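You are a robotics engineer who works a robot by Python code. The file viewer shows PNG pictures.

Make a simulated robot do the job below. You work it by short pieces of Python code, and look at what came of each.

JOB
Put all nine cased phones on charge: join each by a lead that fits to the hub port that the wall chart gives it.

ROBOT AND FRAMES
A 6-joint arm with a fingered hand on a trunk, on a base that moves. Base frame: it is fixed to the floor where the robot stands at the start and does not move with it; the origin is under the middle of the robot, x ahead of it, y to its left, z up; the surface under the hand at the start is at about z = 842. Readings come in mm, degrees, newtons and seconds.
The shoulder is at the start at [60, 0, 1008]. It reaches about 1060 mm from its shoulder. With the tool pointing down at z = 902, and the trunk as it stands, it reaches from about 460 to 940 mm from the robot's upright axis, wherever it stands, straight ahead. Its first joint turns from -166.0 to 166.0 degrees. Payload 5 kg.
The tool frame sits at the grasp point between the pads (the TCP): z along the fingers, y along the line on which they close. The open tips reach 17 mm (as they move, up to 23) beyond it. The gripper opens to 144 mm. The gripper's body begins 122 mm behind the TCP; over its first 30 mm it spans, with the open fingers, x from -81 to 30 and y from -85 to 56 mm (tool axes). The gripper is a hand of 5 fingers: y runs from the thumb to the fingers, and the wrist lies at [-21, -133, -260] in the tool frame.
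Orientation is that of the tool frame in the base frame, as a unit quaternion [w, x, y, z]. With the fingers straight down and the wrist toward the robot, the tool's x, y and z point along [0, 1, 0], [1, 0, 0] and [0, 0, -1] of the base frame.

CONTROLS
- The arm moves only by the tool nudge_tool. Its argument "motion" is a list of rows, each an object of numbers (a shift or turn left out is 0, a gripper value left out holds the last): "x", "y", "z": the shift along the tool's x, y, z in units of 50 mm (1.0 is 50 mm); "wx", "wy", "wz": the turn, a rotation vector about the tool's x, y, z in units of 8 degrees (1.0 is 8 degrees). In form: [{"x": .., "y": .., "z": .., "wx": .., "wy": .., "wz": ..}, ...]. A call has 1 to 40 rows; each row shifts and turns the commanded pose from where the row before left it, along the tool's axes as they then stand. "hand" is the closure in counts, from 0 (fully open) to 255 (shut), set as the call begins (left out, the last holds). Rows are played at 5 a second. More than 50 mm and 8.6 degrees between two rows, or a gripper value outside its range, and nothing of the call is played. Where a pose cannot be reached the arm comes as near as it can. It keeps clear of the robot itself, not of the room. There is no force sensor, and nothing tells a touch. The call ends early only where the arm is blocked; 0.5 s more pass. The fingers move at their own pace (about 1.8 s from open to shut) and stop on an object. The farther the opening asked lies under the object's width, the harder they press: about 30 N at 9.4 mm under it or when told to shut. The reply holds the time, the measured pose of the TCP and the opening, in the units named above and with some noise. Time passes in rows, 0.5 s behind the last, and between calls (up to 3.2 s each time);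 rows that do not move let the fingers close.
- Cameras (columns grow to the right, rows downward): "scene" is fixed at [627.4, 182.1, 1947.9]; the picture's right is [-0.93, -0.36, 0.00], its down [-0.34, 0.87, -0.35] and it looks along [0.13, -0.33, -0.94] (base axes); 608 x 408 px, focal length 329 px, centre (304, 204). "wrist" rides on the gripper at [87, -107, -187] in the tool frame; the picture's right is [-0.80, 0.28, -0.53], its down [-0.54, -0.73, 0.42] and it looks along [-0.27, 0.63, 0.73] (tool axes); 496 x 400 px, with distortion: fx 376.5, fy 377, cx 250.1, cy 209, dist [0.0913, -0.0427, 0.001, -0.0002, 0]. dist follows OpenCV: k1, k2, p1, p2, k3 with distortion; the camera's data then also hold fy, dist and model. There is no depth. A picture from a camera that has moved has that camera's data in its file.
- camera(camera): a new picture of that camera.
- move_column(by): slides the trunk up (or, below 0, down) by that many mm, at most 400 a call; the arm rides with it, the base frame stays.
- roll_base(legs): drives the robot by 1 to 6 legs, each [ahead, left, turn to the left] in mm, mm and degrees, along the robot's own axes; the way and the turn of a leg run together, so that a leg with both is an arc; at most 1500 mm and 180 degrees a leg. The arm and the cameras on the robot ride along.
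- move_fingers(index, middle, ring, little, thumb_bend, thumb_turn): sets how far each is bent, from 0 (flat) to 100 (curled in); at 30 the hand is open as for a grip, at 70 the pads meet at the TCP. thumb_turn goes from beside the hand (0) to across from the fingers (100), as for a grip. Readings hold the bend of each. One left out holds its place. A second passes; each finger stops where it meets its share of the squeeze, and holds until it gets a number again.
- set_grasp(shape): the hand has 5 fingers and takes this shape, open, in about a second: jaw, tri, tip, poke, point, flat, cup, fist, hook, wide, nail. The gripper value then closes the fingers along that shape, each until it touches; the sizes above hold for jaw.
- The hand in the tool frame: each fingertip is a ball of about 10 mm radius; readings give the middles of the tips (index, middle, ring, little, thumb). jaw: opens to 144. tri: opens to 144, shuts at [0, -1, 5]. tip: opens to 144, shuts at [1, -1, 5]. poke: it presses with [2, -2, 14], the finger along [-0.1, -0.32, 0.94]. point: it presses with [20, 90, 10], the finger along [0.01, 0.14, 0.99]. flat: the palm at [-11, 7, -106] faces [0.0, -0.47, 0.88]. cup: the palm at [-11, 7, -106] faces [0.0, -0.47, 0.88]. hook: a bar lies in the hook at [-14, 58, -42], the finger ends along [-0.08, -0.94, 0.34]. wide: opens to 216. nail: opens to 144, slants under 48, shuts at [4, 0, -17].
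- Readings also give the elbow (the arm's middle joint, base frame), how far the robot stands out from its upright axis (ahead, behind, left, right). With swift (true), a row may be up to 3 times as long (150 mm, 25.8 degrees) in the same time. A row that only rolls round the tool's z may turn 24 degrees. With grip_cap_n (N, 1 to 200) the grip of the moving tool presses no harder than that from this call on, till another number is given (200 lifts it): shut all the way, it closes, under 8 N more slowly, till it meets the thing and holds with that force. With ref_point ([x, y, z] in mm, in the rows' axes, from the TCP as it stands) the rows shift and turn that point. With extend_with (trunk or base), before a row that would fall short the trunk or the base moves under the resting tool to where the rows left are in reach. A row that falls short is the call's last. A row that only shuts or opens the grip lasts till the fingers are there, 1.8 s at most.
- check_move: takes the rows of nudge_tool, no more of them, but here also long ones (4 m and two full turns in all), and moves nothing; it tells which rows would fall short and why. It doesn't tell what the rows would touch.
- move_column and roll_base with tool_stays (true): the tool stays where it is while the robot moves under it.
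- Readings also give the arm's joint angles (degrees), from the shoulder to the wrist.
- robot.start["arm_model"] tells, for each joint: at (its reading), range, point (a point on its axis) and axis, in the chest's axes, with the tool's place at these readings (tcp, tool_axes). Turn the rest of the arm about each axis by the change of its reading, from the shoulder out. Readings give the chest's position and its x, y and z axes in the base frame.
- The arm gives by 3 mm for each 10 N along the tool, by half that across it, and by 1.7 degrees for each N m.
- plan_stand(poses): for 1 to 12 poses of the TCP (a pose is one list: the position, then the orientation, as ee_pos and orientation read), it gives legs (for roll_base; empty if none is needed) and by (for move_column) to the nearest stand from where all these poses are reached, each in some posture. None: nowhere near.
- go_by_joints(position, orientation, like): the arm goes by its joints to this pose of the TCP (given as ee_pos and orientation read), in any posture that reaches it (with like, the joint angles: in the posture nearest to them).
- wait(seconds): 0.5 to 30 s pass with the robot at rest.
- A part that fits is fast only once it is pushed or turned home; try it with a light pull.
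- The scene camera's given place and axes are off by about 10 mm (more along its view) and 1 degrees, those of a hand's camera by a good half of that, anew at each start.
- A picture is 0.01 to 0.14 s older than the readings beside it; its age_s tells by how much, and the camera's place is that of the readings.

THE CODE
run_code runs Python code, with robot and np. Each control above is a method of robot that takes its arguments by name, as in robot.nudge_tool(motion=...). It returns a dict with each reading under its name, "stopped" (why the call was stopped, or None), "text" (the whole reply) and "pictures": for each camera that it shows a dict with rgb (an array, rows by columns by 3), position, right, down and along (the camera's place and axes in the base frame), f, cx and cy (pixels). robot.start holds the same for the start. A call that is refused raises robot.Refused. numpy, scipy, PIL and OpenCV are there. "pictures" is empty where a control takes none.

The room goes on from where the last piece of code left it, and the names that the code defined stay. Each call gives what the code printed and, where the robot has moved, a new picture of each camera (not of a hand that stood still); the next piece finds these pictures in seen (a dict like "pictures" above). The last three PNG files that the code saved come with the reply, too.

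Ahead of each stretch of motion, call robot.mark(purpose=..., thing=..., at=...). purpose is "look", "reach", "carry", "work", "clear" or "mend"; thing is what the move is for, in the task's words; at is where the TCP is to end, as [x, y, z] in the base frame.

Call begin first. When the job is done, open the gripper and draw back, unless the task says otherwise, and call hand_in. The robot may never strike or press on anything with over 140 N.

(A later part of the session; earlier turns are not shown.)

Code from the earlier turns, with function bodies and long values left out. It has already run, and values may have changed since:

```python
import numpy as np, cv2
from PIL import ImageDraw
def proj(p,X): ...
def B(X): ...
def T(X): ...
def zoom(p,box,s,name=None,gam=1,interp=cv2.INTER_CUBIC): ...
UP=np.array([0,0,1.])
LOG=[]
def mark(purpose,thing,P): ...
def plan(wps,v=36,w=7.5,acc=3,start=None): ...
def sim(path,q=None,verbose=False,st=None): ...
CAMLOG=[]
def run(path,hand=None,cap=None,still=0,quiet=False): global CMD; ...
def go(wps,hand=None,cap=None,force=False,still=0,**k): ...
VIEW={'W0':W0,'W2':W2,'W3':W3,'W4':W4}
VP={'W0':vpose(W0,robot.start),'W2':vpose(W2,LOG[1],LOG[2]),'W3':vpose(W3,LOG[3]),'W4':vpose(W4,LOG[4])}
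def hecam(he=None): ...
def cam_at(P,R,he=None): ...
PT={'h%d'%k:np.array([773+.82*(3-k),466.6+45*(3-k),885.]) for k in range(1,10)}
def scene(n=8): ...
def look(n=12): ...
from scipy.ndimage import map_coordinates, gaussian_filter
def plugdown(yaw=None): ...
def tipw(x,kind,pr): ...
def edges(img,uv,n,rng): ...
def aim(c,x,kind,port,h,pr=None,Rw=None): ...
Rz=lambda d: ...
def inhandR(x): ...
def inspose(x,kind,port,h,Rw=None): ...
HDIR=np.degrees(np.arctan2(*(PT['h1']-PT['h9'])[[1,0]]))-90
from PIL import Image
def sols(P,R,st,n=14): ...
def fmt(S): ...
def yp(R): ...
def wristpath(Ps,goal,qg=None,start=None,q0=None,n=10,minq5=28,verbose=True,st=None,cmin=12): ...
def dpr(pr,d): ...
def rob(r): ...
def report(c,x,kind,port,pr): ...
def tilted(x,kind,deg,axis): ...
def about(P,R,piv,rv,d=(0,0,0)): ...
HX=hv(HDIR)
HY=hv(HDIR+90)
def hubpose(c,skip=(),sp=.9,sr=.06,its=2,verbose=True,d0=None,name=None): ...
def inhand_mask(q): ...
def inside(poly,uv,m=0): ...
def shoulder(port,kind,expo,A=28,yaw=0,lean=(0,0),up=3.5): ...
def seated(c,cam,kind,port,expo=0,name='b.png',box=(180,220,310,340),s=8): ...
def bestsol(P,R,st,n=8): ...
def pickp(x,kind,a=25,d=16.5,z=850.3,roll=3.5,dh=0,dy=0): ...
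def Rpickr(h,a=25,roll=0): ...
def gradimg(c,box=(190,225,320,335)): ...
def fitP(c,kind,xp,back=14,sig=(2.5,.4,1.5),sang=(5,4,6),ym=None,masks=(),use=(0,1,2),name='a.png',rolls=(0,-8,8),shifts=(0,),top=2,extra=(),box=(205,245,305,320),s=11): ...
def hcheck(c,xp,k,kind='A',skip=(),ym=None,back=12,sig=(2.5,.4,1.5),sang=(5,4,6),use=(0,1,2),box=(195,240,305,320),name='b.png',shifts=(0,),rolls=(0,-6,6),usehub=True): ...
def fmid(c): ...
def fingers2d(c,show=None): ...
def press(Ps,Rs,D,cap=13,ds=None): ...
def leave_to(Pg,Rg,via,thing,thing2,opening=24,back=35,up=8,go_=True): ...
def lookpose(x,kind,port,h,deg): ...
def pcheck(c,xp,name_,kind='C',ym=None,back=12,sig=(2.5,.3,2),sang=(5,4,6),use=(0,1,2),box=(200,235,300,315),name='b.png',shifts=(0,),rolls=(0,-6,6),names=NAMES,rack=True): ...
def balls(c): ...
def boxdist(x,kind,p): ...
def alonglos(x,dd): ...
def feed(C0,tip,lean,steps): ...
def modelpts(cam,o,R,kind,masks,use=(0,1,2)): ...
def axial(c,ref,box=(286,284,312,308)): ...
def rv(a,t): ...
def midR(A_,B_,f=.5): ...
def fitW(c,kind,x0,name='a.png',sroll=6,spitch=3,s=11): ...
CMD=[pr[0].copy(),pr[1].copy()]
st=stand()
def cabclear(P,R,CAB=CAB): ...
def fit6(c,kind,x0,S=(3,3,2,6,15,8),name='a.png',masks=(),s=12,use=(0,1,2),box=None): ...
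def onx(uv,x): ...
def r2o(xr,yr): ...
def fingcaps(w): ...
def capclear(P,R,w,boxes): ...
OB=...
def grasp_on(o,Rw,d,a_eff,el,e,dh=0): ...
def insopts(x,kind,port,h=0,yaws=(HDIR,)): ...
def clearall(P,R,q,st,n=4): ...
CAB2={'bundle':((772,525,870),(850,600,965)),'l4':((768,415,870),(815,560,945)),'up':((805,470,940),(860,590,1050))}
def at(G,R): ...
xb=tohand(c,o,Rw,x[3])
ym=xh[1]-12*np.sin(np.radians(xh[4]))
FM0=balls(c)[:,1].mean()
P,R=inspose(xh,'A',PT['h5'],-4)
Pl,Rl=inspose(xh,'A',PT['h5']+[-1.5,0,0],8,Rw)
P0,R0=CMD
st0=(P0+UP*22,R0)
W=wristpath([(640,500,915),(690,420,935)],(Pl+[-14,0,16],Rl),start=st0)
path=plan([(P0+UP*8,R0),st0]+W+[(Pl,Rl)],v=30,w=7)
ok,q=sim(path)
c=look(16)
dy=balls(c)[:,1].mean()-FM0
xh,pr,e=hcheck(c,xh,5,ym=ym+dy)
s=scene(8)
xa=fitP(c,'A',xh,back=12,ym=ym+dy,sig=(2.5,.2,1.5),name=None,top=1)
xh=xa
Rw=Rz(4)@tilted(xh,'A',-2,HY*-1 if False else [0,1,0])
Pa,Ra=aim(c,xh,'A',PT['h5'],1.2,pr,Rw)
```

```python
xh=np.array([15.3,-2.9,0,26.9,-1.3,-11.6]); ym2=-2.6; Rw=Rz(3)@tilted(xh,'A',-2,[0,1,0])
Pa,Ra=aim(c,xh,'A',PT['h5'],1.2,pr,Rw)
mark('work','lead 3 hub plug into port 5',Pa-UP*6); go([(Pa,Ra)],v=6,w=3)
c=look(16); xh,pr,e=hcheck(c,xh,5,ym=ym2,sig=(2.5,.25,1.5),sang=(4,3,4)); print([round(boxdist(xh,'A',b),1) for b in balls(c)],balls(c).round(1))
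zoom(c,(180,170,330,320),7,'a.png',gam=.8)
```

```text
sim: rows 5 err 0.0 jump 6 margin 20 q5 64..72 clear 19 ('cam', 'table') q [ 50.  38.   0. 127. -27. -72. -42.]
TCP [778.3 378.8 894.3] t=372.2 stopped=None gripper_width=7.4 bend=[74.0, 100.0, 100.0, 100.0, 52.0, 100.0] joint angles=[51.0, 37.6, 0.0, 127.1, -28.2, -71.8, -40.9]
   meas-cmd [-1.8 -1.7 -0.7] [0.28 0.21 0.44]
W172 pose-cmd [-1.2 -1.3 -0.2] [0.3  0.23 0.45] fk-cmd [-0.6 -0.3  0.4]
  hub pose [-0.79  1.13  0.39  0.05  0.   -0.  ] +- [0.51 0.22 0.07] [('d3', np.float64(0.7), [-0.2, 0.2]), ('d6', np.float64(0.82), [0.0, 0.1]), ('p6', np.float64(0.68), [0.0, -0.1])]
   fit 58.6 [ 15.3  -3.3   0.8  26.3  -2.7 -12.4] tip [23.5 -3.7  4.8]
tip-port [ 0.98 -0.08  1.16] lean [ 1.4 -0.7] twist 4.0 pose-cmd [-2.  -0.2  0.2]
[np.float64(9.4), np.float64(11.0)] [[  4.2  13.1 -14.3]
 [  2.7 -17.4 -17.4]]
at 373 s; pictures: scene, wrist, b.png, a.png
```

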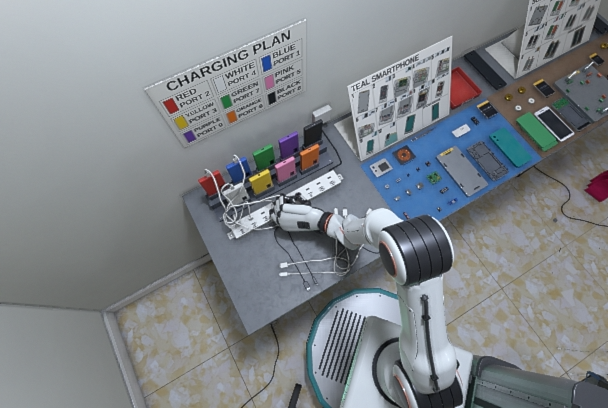

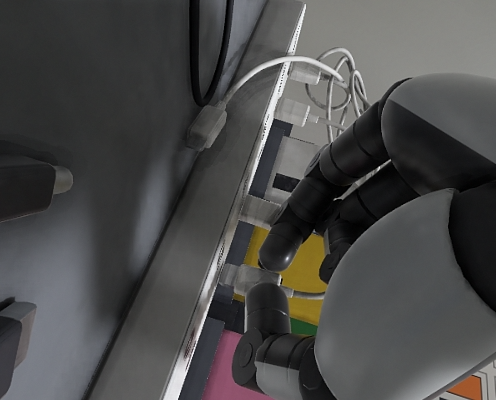

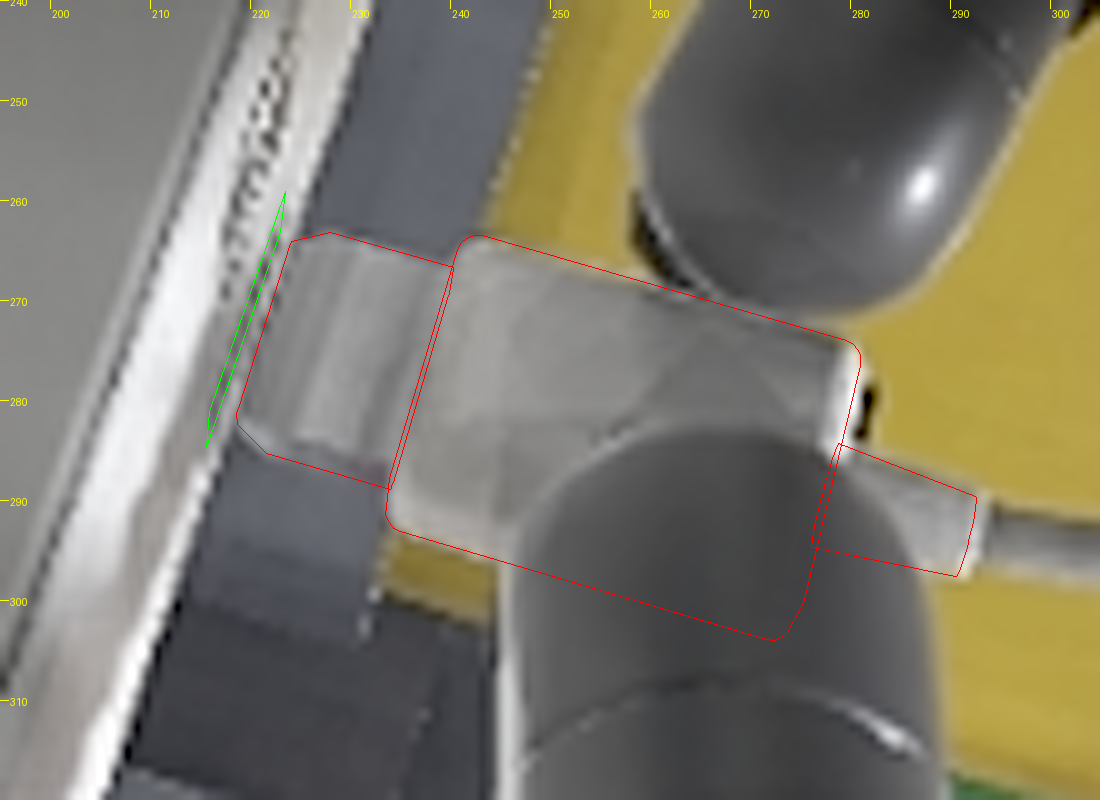

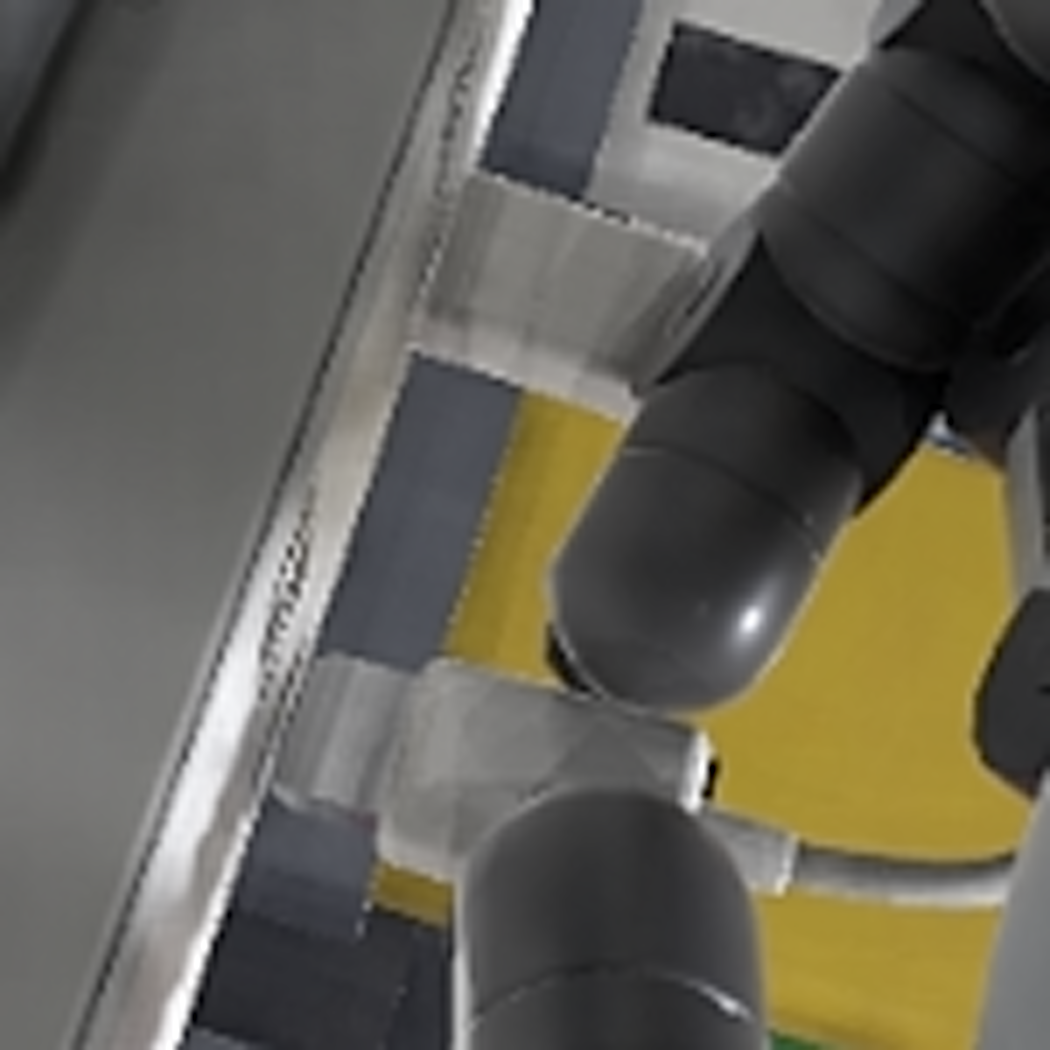

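```python
P0,R0=CMD
run([(P0+[-.1,1.0,-.5],R0),(P0+[-.1,1.0,-2],R0),(P0+[-.1,.9,-3.5],R0),(P0+[-.1,.8,-5],R0)],still=1)
c=look(12); c['pr']=dpr(c['pr'],np.array([-1.3,.3,0,.1,0,0])); xh1,pr,e=hcheck(c,xh,5,ym=ym2,sig=(2.5,.25,1.5),sang=(4,3,4),usehub=False); print([round(boxdist(xh1,'A',b),1) for b in balls(c)],balls(c).round(1))
```

```text
TCP [777.6 381.  891.9] t=373.8 stopped=None gripper_width=7.4 bend=[74.0, 100.0, 100.0, 100.0, 52.0, 100.0] joint angles=[50.9, 38.2, 0.0, 127.0, -27.8, -72.5, -41.1]
   meas-cmd [-2.4 -0.2  1.9] [0.31 0.22 0.59]
W173 pose-cmd [-2.4 -0.1  1.7] [0.36 0.18 0.61] fk-cmd [-1.   0.8  2.6]
   fit 52.7 [ 14.   -3.3   1.1  28.2  -2.5 -11.5] tip [22.1 -3.7  5.4]
tip-port [ 0.26  0.96 -1.29] lean [ 3.4 -0.7] twist 3.2 pose-cmd [-3.7  0.2  1.7]
[np.float64(9.6), np.float64(10.3)] [[  4.2  12.9 -14.5]
 [  1.7 -17.  -17.1]]
at 374 s; pictures: scene, wrist, b.png
```

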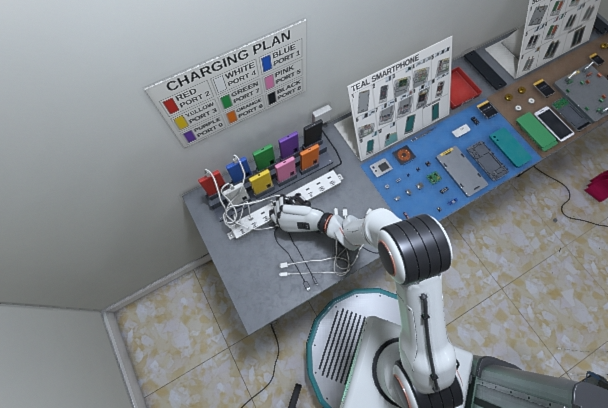

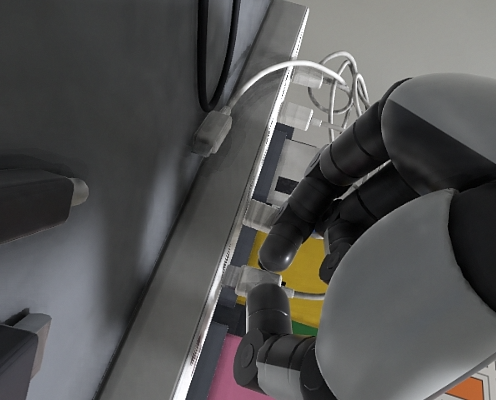

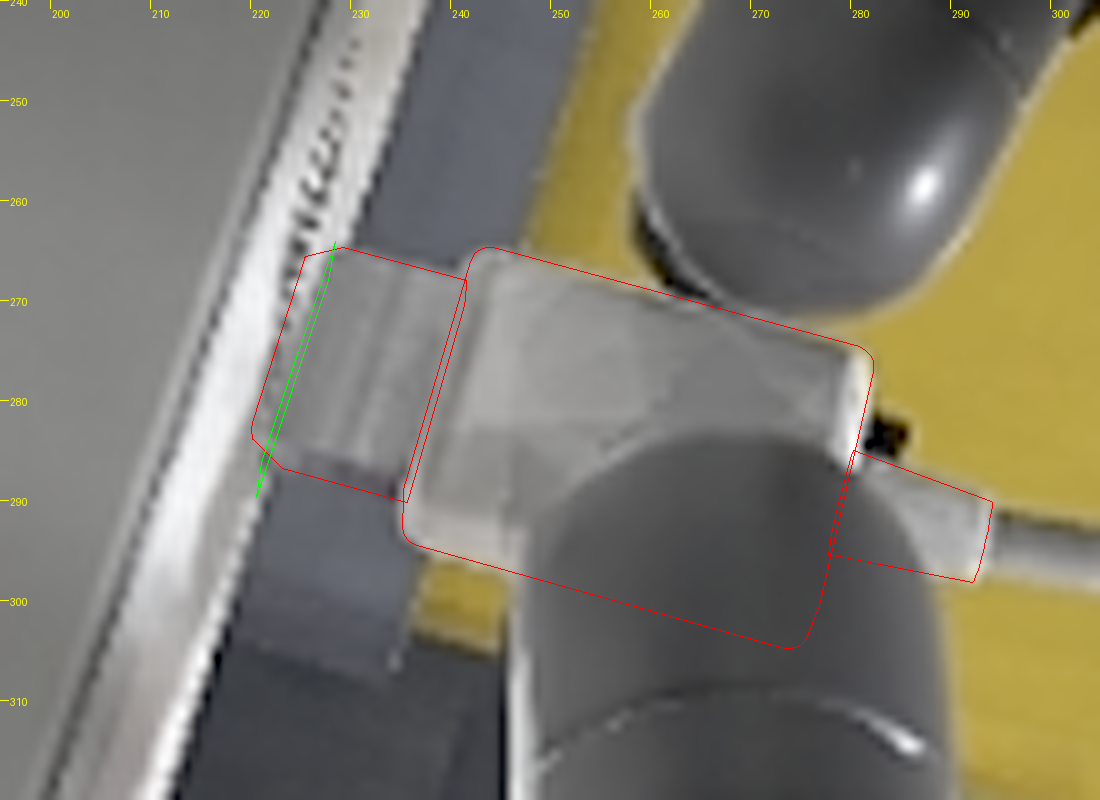

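```python
P0,R0=CMD; tip=P0+R0@(xh1[:3]+inhandR(xh1)[:,0]*9.2)
run([about(P0,R0,tip,[0,1,-1],d=[.2,-.9,.3]),about(P0,R0,tip,[0,2,-2.2],d=[.4,-1.8,0]),about(P0,R0,tip,[0,2.5,-2.8],d=[.3,-1.7,-.8]),about(P0,R0,tip,[0,2.5,-2.5],d=[.2,-1.2,-1.6])],still=1)
c=look(12); c['pr']=dpr(c['pr'],np.array([-1.3,.3,0,.1,0,0])); xh2,pr,e=hcheck(c,xh1,5,ym=ym2,sig=(2.5,.25,1.5),sang=(4,3,4),usehub=False); print([round(boxdist(xh2,'A',b),1) for b in balls(c)],balls(c).round(1))
```

```text
TCP [778.2 381.1 890.3] t=374.9 stopped=None gripper_width=7.6 bend=[74.0, 100.0, 100.0, 100.0, 52.0, 100.0] joint angles=[49.3, 36.7, 0.0, 127.6, -25.7, -68.5, -41.2]
   meas-cmd [-3.1  1.3  2.1] [ 0.19 -0.22  0.38]
W174 pose-cmd [-3.3  0.9  2.5] [ 0.27 -0.14  0.37] fk-cmd [-1.1  1.2  3.6]
   fit 54.4 [ 13.7  -3.3   1.3  28.9  -2.6 -11.8] tip [21.8 -3.7  5.7]
tip-port [ 0.15  0.61 -1.96] lean [ 1.8 -1.2] twist 0.8 pose-cmd [-4.6  1.2  2.5]
[np.float64(10.5), np.float64(10.3)] [[  4.4  13.3 -15.8]
 [  1.6 -17.  -17.1]]
at 375 s; pictures: scene, wrist, b.png
```

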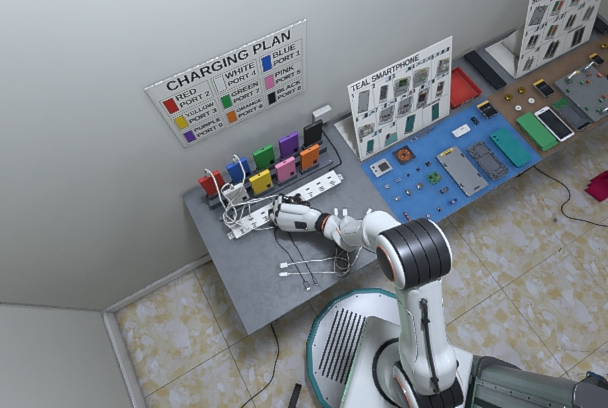

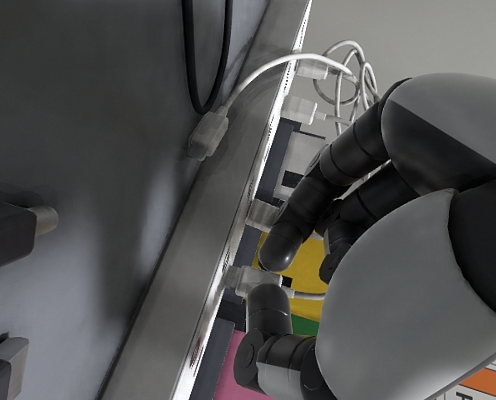

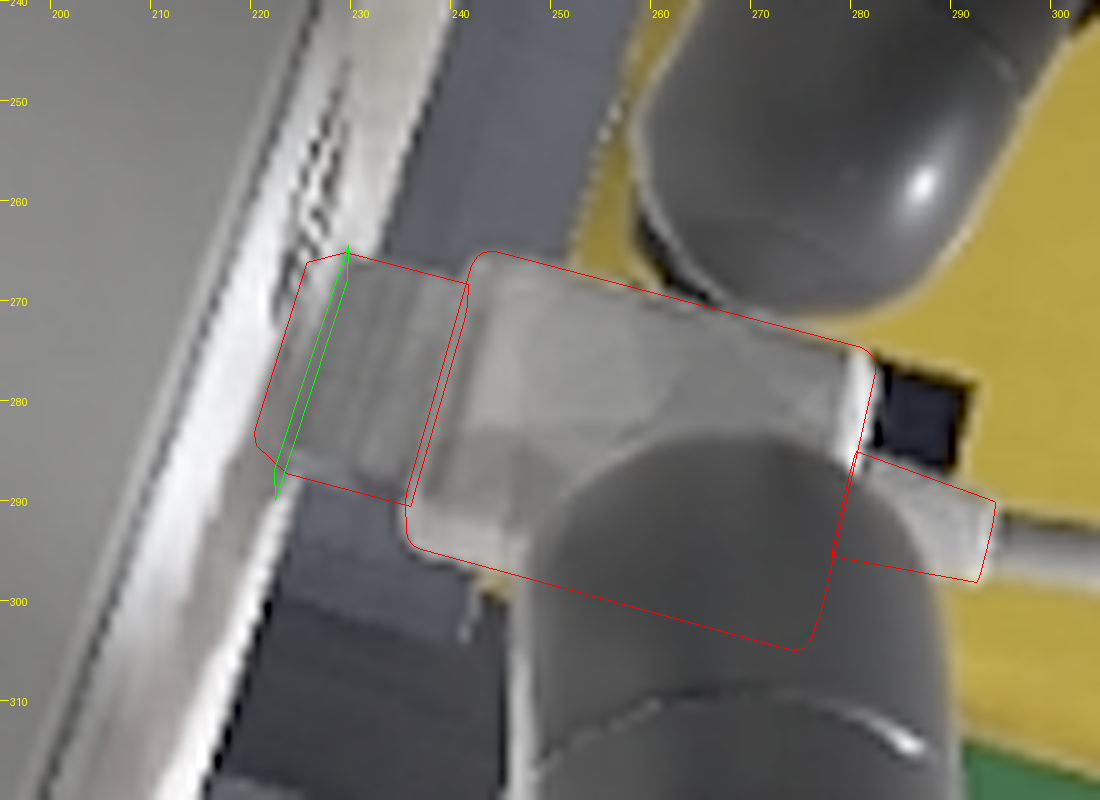

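```python
P0,R0=CMD; tip=P0+R0@(xh2[:3]+inhandR(xh2)[:,0]*9.2)
run([about(P0,R0,tip,[.5,0,.8],d=[-.3,.3,-.9]),about(P0,R0,tip,[1,0,1.2],d=[-.6,.5,-1.8]),about(P0,R0,tip,[.5,0,1],d=[-.6,.4,-2.6])],cap=13,still=1)
c=look(12); c['pr']=dpr(c['pr'],np.array([-1.3,.3,0,.1,0,0])); xh3,pr,e=hcheck(c,xh2,5,ym=ym2,sig=(2.5,.25,1.5),sang=(4,3,4),usehub=False); print([round(boxdist(xh3,'A',b),1) for b in balls(c)],balls(c).round(1))
```

```text
TCP [777.6 381.  888.6] t=376.0 stopped=None gripper_width=7.4 bend=[74.0, 100.0, 100.0, 100.0, 52.0, 100.0] joint angles=[50.1, 37.4, 0.0, 127.0, -27.9, -69.1, -39.9]
   meas-cmd [-3.   0.9  3. ] [0.4  0.13 0.66]
W175 pose-cmd [-2.5  0.2  3.1] [0.42 0.11 0.61] fk-cmd [-1.8  1.5  2.4]
   fit 57.1 [ 11.2  -3.3   0.3  28.6  -2.7 -13.2] tip [19.3 -3.8  4.7]
tip-port [ 0.38  0.13 -1.32] lean [ 1.2 -0.5] twist 3.4 pose-cmd [-3.8  0.5  3.1]
[np.float64(10.4), np.float64(10.8)] [[  4.5  12.7 -15.8]
 [  1.7 -17.1 -17.1]]
at 376 s; pictures: scene, wrist, b.png
```

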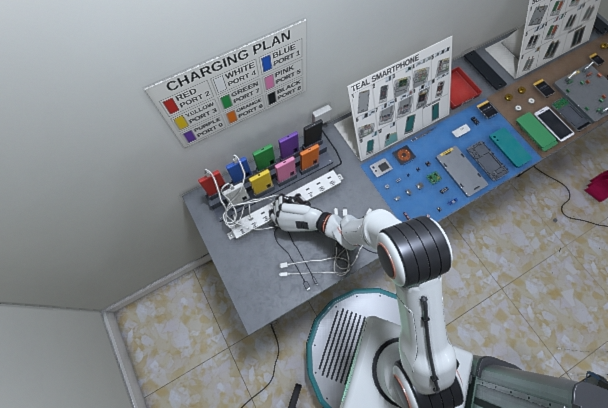

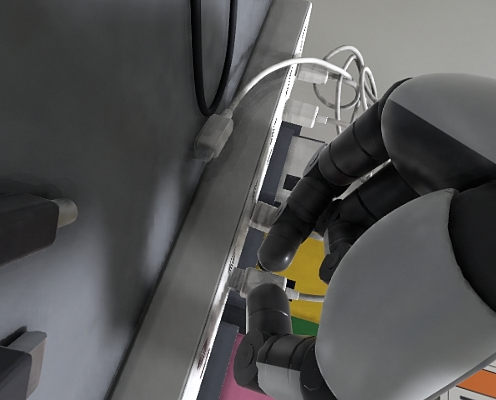

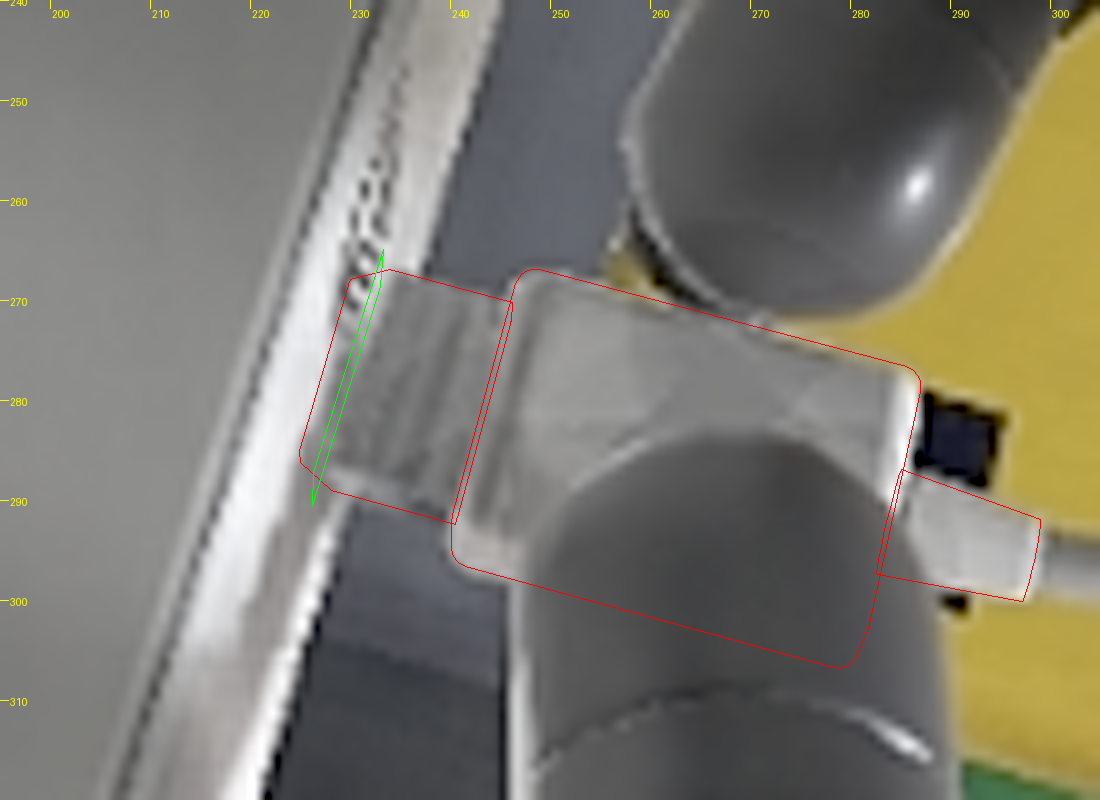

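```python
def strip(keys,box,s=12,name='a.png',lo=40,hi=230):
    ims=[]
    for k in keys:
        im=zoom(VIEW[k],box,s,None,gam=1,interp=cv2.INTER_LANCZOS4); a=np.array(im).astype(float); ims.append(np.clip((a-lo)*255/(hi-lo),0,255).astype(np.uint8))
    rows=[np.hstack(ims[i:i+2]) for i in range(0,len(ims),2)]
    Image.fromarray(np.vstack(rows)).save(name)
strip(['W172','W173','W174','W175'],(208,255,258,302),12)
```

```text
at 376 s; pictures: a.png
```

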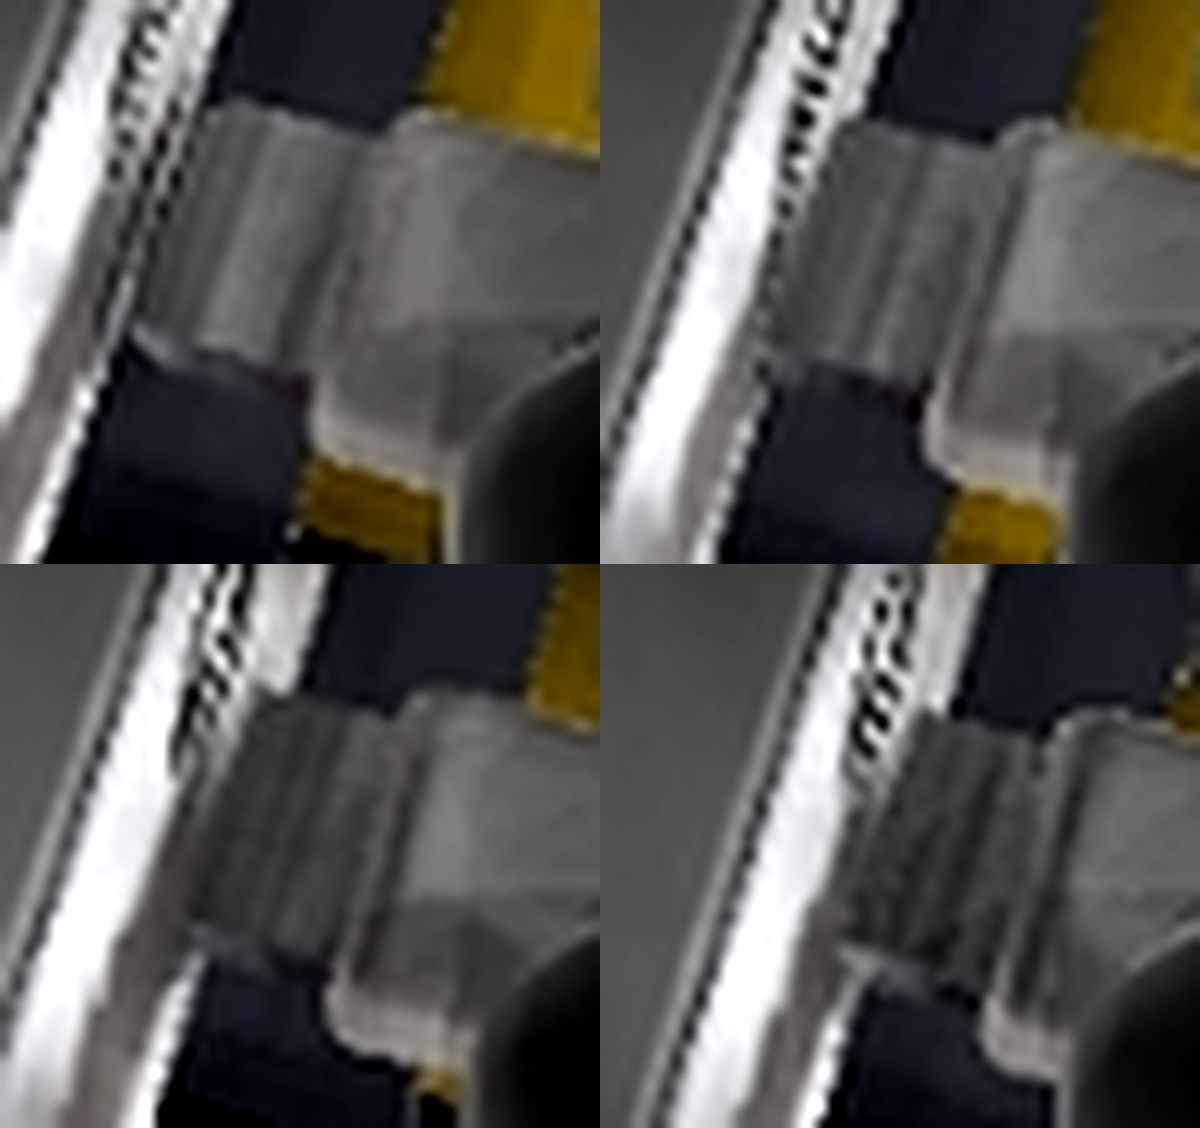

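```python
P0,R0=CMD; tip=P0+R0@(xh3[:3]+inhandR(xh3)[:,0]*9.2)
run([about(P0,R0,tip,[0,0,-.7],d=[-.7,1.0,1.4]),about(P0,R0,tip,[0,0,-1.5],d=[-1.3,1.9,1.2]),about(P0,R0,tip,[0,0,-1.5],d=[-1.2,1.7,.2]),about(P0,R0,tip,[0,0,-1.2],d=[-1.0,1.5,-.8])],still=1)
c=look(12); c['pr']=dpr(c['pr'],np.array([-1.3,.3,0,.1,0,0])); xh4,pr,e=hcheck(c,xh3,5,ym=ym2,sig=(2.5,.25,1.5),sang=(4,3,4),usehub=False); print([round(boxdist(xh4,'A',b),1) for b in balls(c)],balls(c).round(1))
```

```text
TCP [777.2 381.7 886.2] t=377.4 stopped=None gripper_width=7.1 bend=[74.0, 100.0, 100.0, 100.0, 51.0, 100.0] joint angles=[49.2, 37.3, 0.0, 127.6, -25.1, -68.9, -41.2]
   meas-cmd [-2.5  0.2  1.4] [0.11 0.08 0.43]
W176 pose-cmd [-2.8 -0.3  1.7] [0.14 0.05 0.43] fk-cmd [-0.8  0.   2.4]
   fit 57.2 [  9.1  -3.4   0.3  30.   -3.6 -12.3] tip [17.1 -4.   4.8]
tip-port [ 0.21  0.58 -1.53] lean [ 2.4 -2. ] twist 1.0 pose-cmd [-4.1  0.   1.7]
[np.float64(10.4), np.float64(11.7)] [[  4.5  11.9 -16.4]
 [  2.3 -17.6 -17.1]]
at 378 s; pictures: scene, wrist, b.png
```

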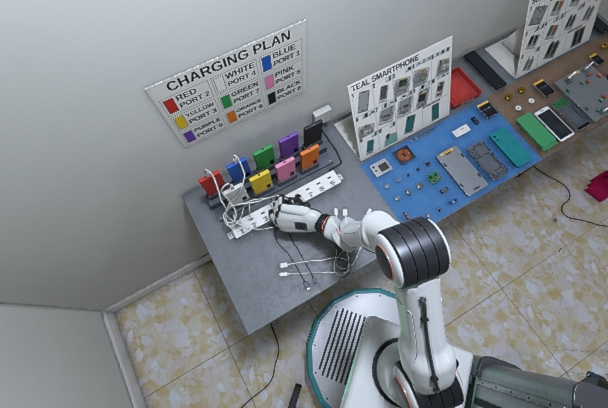

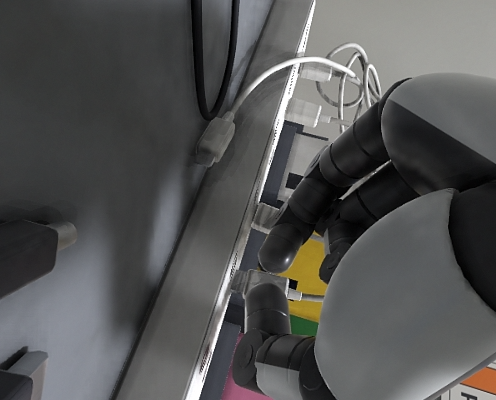

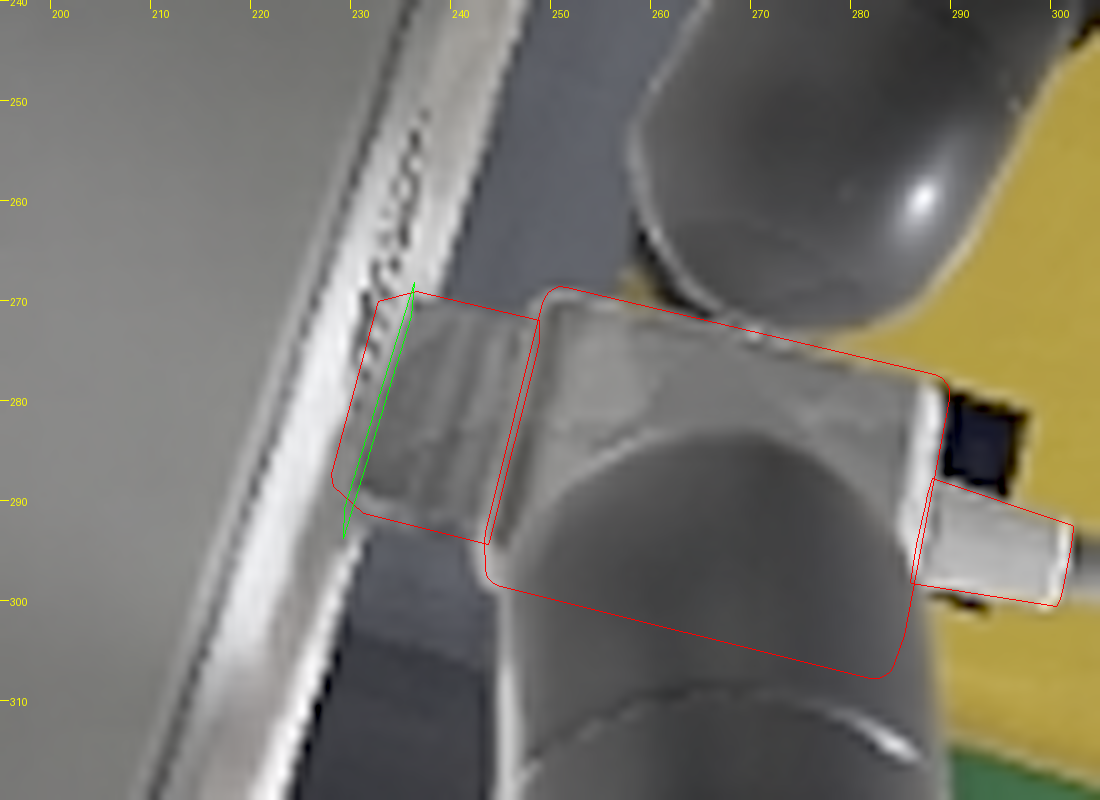

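```python
def hubedge(p,pr,verbose=False):
    "height of the camera corrected by the hub top's back edge"
    Ys=np.r_[np.arange(-32,-12,2.),np.arange(14,26,2.)]; k=5
    cam=cam_at(*pr); Pp=PT['h%d'%k]+HX*18+np.outer(Ys,HY)+UP*-.4
    uv=proj(cam,B(Pp)); n=proj(cam,B(Pp+UP))-uv; sc=np.linalg.norm(n,axis=1); n/=sc[:,None]
    d,g=edges(p['f32'],uv,n,3); return d/sc,g
for k,x in (('W172',xh),('W173',xh1),('W174',xh2),('W175',xh3),('W176',xh4)):
    pr=dpr(VP[k],np.array([-1.3,.3,0,.1,0,0])); d,g=hubedge(VIEW[k],pr); e=tipw(x,'A',pr)-PT['h5']; m=np.median(d[g>10])
    print(k,'edge',m.round(2),d.round(1)[::3],'depth',(e[2]-m).round(2),'cam',(pr[0]+pr[1]@hecam()['position']).round(1))
print([(l['t'],l['gripper_width'],int(l['bend'][0]),int(l['bend'][4])) for l in LOG if 'ee_pos' in l and 755<T(l['ee_pos'])[0]<790 and 880<l['ee_pos'][2]<905 and l['gripper_width']>3 and l['gripper_width']<18])
```

```text
W172 edge -0.35 [-0.3 -0.4 -0.3 -0.4 -0.4 -0.4] depth 1.12 cam [568.8 307.  885.9]
W173 edge -0.07 [-0.  -0.1 -0.1 -0.1 -0.1 -0.1] depth -1.22 cam [567.6 308.5 882.6]
W174 edge 0.06 [0.1 0.1 0.  0.1 0.  0.1] depth -2.03 cam [564.6 318.  889.7]
W175 edge 1.02 [ 1.  -0.8 -0.9 -0.3  1.1  1.1] depth -2.34 cam [566.2 313.1 887.9]
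W176 edge 0.38 [0.4 0.3 0.4 0.4 0.4 0.4] depth -1.91 cam [563.4 319.  885.9]
[(48.8, 7.3, 74, 53), (50.3, 7.6, 74, 53), (51.8, 7.7, 74, 53), (53.1, 6.2, 74, 54), (55.2, 7.4, 74, 53), (83.8, 4.7, 68, 68), (85.2, 5.8, 69, 68), (86.1, 6.3, 69, 68), (87.0, 5.6, 69, 69), (87.5, 5.6, 69, 69), (88.9, 5.0, 69, 69), (89.7, 4.8, 69, 69), (90.1, 4.8, 69, 69), (223.7, 8.0, 74, 52), (224.2, 7.8, 74, 52), (225.2, 7.8, 74, 52), (226.5, 7.1, 74, 52), (227.0, 7.5, 74, 52), (228.1, 7.5, 74, 52), (229.2, 7.1, 74, 53), (233.7, 8.9, 74, 52), (234.9, 9.8, 74, 51), (236.1, 10.1, 74, 51), (236.6, 10.2, 74, 51), (258.7, 7.7, 74, 51), (259.8, 7.5, 74, 51), (261.1, 7.8, 74, 51), (262.0, 7.8, 74, 51), (266.8, 8.4, 74, 52), (268.5, 10.3, 74, 52), (269.0, 10.7, 74, 52), (269.9, 9.5, 74, 52), (370.7, 8.4, 74, 52), (372.2, 7.4, 74, 52), (373.8, 7.4, 74, 52), (374.9, 7.6, 74, 52), (376.0, 7.4, 74, 52), (377.4, 7.1, 74, 51)]
at 378 s; pictures: none, as the robot has not moved
```

```python
import matplotlib; matplotlib.use('Agg')
```

```text
Traceback (most recent call last):
  File "code286", line 1, in <module>
    import matplotlib; matplotlib.use('Agg')
    ^^^^^^^^^^^^^^^^^
ModuleNotFoundError: No module named 'matplotlib'
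at 378 s; pictures: none, as the robot has not moved
```

```python
def prof(p,cam,o,Rw,d0,d1,half=12):
    "brightness across the plug, square to the line of sight; o front face, d along the axis behind it"
    u=Rw[:,0]; v=o-T(cam['position']); v-=u*(v@u); v/=np.linalg.norm(v); n=np.cross(u,v); n*=np.sign(n[1])
    ts=np.arange(-half,half,.1); ds=np.linspace(d0,d1,12)
    X=o[None,None]-ds[:,None,None]*u+ts[None,:,None]*n; uv=proj(cam,B(X))-.5
    I=np.stack([map_coordinates(p['f32'][...,k],[uv[...,1],uv[...,0]],order=3) for k in range(3)],-1)
    return ts,I.mean(0),np.degrees(np.arctan2(v[1],v[0]))-HDIR
Wd=1100; img=Image.new('RGB',(Wd,1000),'white'); d=ImageDraw.Draw(img); row=0
def plotp(ts,I,row,lab):
    y0=row*200+195; 
    for t_ in range(-12,13): d.line([((t_+12)*45,y0-190),((t_+12)*45,y0)],fill=(220,220,220)); d.text(((t_+12)*45,y0-10),str(t_),fill='black')
    for k,col in enumerate(('red','green','blue')): d.line([((t_+12)*45,y0-(v-40)*1.2) for t_,v in zip(ts,I[:,k])],fill=col)
    d.text((500,y0-185),lab,fill='black')
for k,x in (('W172',xh),('W174',xh2)):
    pr=dpr(VP[k],np.array([-1.3,.3,0,.1,0,0])); cam=cam_at(*pr); o=pr[0]+pr[1]@x[:3]; Rw=pr[1]@inhandR(x)
    ts,I,an=prof(VIEW[k],cam,o,Rw,2,4.5); plotp(ts,I,row,'%s held body los %.1f'%(k,an)); row+=1
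    ts,I,an=prof(VIEW[k],cam,PT['h4'],plugdown(),4,12); plotp(ts,I,row,'%s port4 los %.1f'%(k,an)); row+=1
    if k=='W172': ts,I,an=prof(VIEW[k],cam,o,Rw,-6,-2); plotp(ts,I,4,'%s held shell los %.1f'%(k,an))
img.save('a.png')
```

```text
at 378 s; pictures: a.png
```

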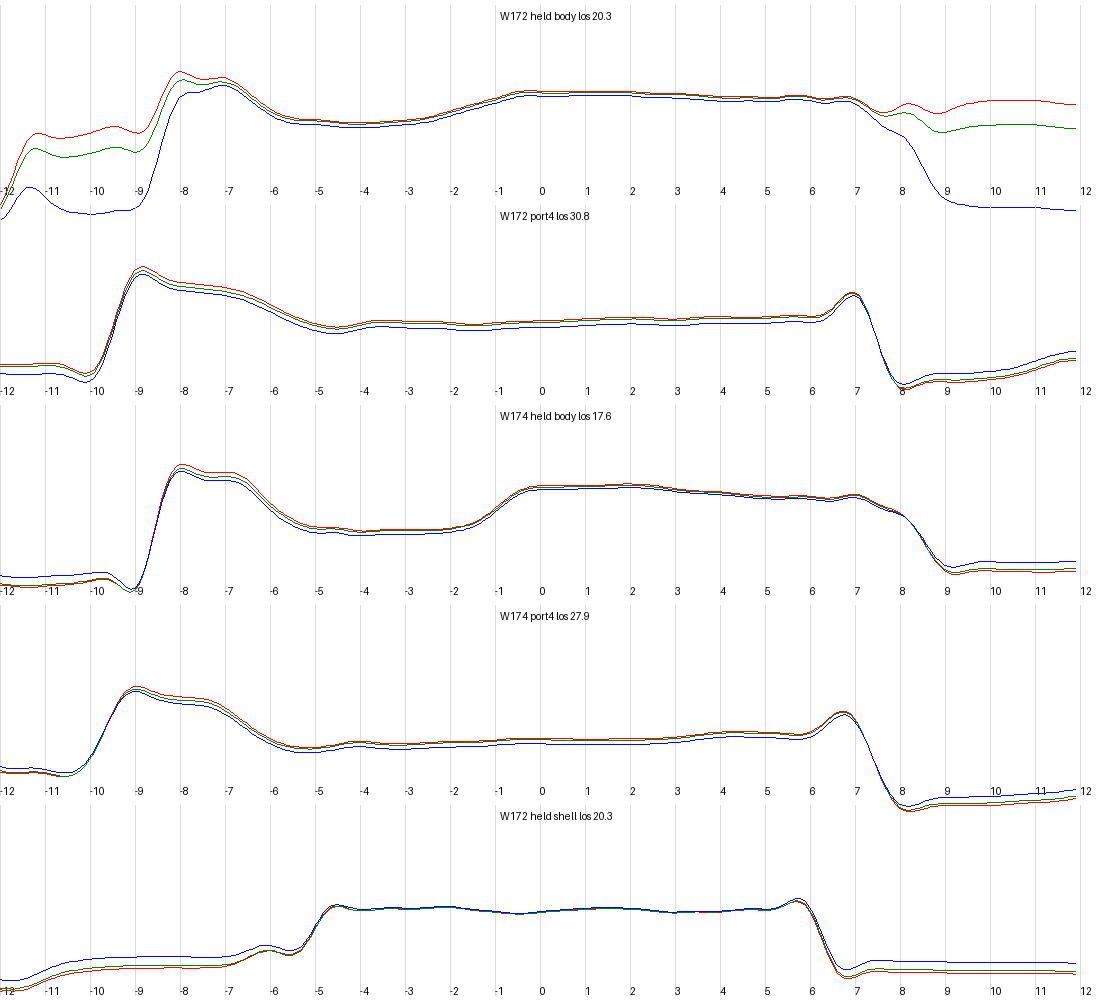

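```python
def plugoff(p,cam,k,d0=3,d1=12):
    ts,I,an=prof(p,cam,PT['h%d'%k],plugdown(),d0,d1,half=13); g=np.linalg.norm(np.gradient(I,axis=0),axis=1)
    a=np.radians(an); hw=(15.6*np.cos(a)+8.3*np.sin(a))/2-1.1*(np.cos(a)+np.sin(a)-1); out=[]
    for sg in (-1,1):
        m=np.abs(ts-sg*hw)<2.6; i=np.argmax(g*m); w=g[i-3:i+4]; out.append(((ts[i-3:i+4]*w).sum()/w.sum()-sg*hw,g[i]))
    return an,out
for k,d in (('W171',[-1.4,.11,-.1,.13,.01,-.01]),('W172',[-1.3,.3,0,.1,0,0]),('W173',[-1.3,.3,0,.1,0,0]),('W174',[-1.3,.3,0,.1,0,0]),('W175',[-1.3,.3,0,.1,0,0]),('W176',[-1.3,.3,0,.1,0,0])):
    cam=cam_at(*dpr(VP[k],np.array(d,float))); print(k,[(j,round(a),[(round(o,2),round(g_)) for o,g_ in oo]) for j in (4,2,1) for a,oo in [plugoff(VIEW[k],cam,j,2,9 if j==4 else 16)]])
```

```text
W171 [(4, 37, [(np.float64(-0.3), 13), (np.float64(-0.29), 5)]), (2, 51, [(np.float64(-0.4), 4), (np.float64(-0.19), 2)]), (1, 56, [(np.float64(-0.1), 4), (np.float64(2.61), 11)])]
W172 [(4, 31, [(np.float64(-0.98), 21), (np.float64(-0.71), 20)]), (2, 46, [(np.float64(-0.67), 24), (np.float64(-0.64), 3)]), (1, 52, [(np.float64(-0.25), 8), (np.float64(-0.75), 12)])]
W173 [(4, 30, [(np.float64(-0.67), 22), (np.float64(-0.33), 22)]), (2, 46, [(np.float64(-0.04), 22), (np.float64(0.13), 3)]), (1, 51, [(np.float64(0.45), 8), (np.float64(-0.17), 11)])]
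W174 [(4, 28, [(np.float64(-0.96), 16), (np.float64(-0.75), 17)]), (2, 44, [(np.float64(0.03), 26), (np.float64(0.36), 2)]), (1, 50, [(np.float64(0.46), 7), (np.float64(-1.45), 9)])]
W175 [(4, 29, [(np.float64(-1.48), 15), (np.float64(-1.24), 17)]), (2, 45, [(np.float64(-0.6), 24), (np.float64(-0.31), 1)]), (1, 51, [(np.float64(-0.18), 6), (np.float64(-1.71), 9)])]
W176 [(4, 28, [(np.float64(-1.24), 15), (np.float64(-1.06), 20)]), (2, 44, [(np.float64(-0.25), 25), (np.float64(-0.15), 2)]), (1, 50, [(np.float64(0.28), 8), (np.float64(-2.07), 9)])]
at 378 s; pictures: none, as the robot has not moved
```

```python
P0,R0=CMD; tip=P0+R0@(xh4[:3]+inhandR(xh4)[:,0]*9.2)
run([about(P0,R0,tip,[.4,0,1.5],d=[-.2,-.3,.8]),about(P0,R0,tip,[.8,0,3.2],d=[-.4,-.6,.8]),about(P0,R0,tip,[1.2,0,4.8],d=[-.4,-.8,.2]),about(P0,R0,tip,[1.2,0,4.5],d=[-.4,-.8,-1.0])],cap=14,still=1)
c=look(12); c['pr']=dpr(c['pr'],np.array([-1.3,.3,0,.1,0,0])); xh5,pr,e=hcheck(c,xh4,5,ym=ym2,sig=(2.5,.25,1.5),sang=(4,3,4),usehub=False); print([round(boxdist(xh5,'A',b),1) for b in balls(c)],balls(c).round(1))
d_,g=hubedge(c,pr); print('depth',e[2]-np.median(d_[g>10]),[(j,round(a),[(round(o,2),round(g_)) for o,g_ in oo]) for j in (4,2) for a,oo in [plugoff(c,cam_at(*pr),j,2,9 if j==4 else 16)]])
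```

```text
TCP [777.1 380.4 885.2] t=378.7 stopped=None gripper_width=7.0 bend=[74.0, 100.0, 100.0, 100.0, 52.0, 100.0] joint angles=[52.1, 38.7, 0.0, 125.4, -32.8, -71.0, -37.4]
   meas-cmd [-2.  -0.3  1.3] [-0.03 -0.22  0.44]
W177 pose-cmd [-1.3 -0.   1.2] [ 0.02 -0.22  0.39] fk-cmd [-0.4  0.4  2. ]
   fit 54.0 [  9.9  -3.2  -0.4  28.9  -2.8 -11.4] tip [17.9 -3.6  4. ]
tip-port [ 0.32  0.47 -3.43] lean [1.9 0.2] twist 4.7 pose-cmd [-2.6  0.3  1.2]
[np.float64(10.4), np.float64(10.5)] [[  4.7  12.4 -16.4]
 [  2.4 -16.7 -17. ]]
depth -2.6010216468690324 [(4, 32, [(np.float64(-1.1), 18), (np.float64(-0.8), 19)]), (2, 47, [(np.float64(-0.1), 21), (np.float64(0.1), 3)])]
at 379 s; pictures: scene, wrist, b.png
```

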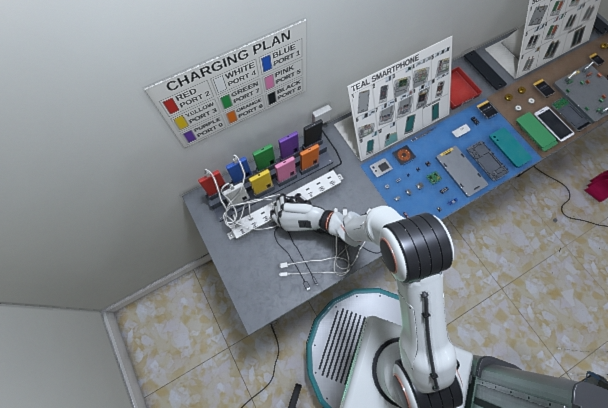

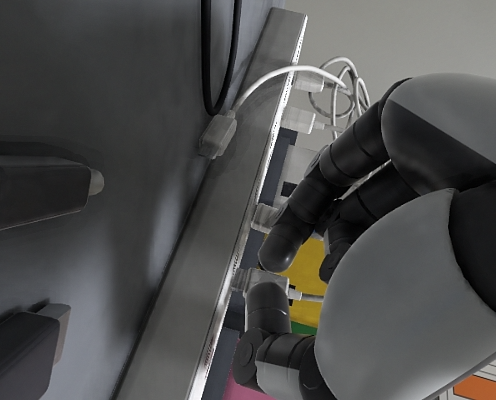

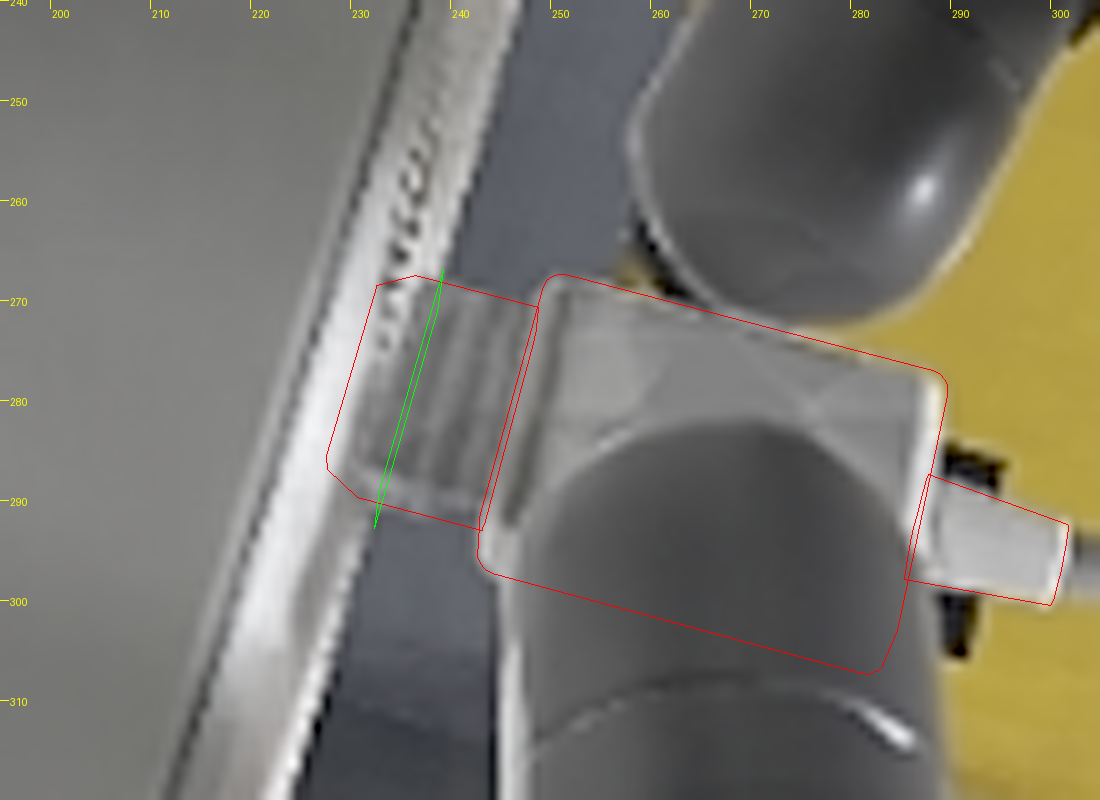

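```python
P0,R0=CMD; tip=P0+R0@(xh5[:3]+inhandR(xh5)[:,0]*9.2)
run([about(P0,R0,tip,[0,0,1],d=[0,0,-.7]),about(P0,R0,tip,[0,.3,2],d=[0,0,-1.4]),about(P0,R0,tip,[0,.5,2],d=[0,0,-2.2])],still=1)
def hstate(x,k=5,ym=None,d=(-1.3,.3,0,.1,0,0),kind='A',n=12):
    c=look(n); c['pr']=dpr(c['pr'],np.array(d,float)); x,pr,e=hcheck(c,x,k,kind=kind,ym=ym,sig=(2.5,.25,1.5),sang=(4,3,4),usehub=False)
    d_,g=hubedge(c,pr,k); print('depth',(e[2]-np.median(d_[g>10])).round(2),[round(boxdist(x,kind,b),1) for b in balls(c)]); return c,x,pr,e
def hubedge(p,pr,k=5):
    Ys=np.r_[np.arange(-32,-12,2.),np.arange(14,26,2.)]
    cam=cam_at(*pr); Pp=PT['h%d'%k]+HX*18+np.outer(Ys,HY)+UP*-.4
    uv=proj(cam,B(Pp)); n=proj(cam,B(Pp+UP))-uv; sc=np.linalg.norm(n,axis=1); n/=sc[:,None]
    d,g=edges(p['f32'],uv,n,3); return d/sc,g
c,xh6,pr,e=hstate(xh5,5,ym2)
print([(j,round(a),[(round(o,2),round(g_)) for o,g_ in oo]) for j in (4,2) for a,oo in [plugoff(c,cam_at(*pr),j,2,9 if j==4 else 16)]])
```

```text
TCP [778.1 380.8 883.8] t=379.7 stopped=None gripper_width=6.9 bend=[74.0, 100.0, 100.0, 100.0, 52.0, 100.0] joint angles=[52.9, 39.1, 0.0, 124.2, -36.2, -70.7, -35.7]
   meas-cmd [-1.1 -0.1  2.2] [ 0.29 -0.04 -0.05]
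W178 pose-cmd [-1.2 -0.7  1.4] [ 0.26 -0.01 -0.03] fk-cmd [0.3 0.5 2.5]
   fit 50.1 [ 7.9 -3.  -1.9 26.3 -1.9 -9.4] tip [16.2 -3.3  2.2]
tip-port [-0.48  0.16 -2.98] lean [-1.4  1.7] twist 4.4 pose-cmd [-2.5 -0.4  1.4]
depth -2.99 [np.float64(10.3), np.float64(9.4)]
[(4, 34, [(np.float64(-1.34), 18), (np.float64(-0.97), 20)]), (2, 48, [(np.float64(-0.66), 19), (np.float64(-0.14), 4)])]
at 380 s; pictures: scene, wrist, b.png
```

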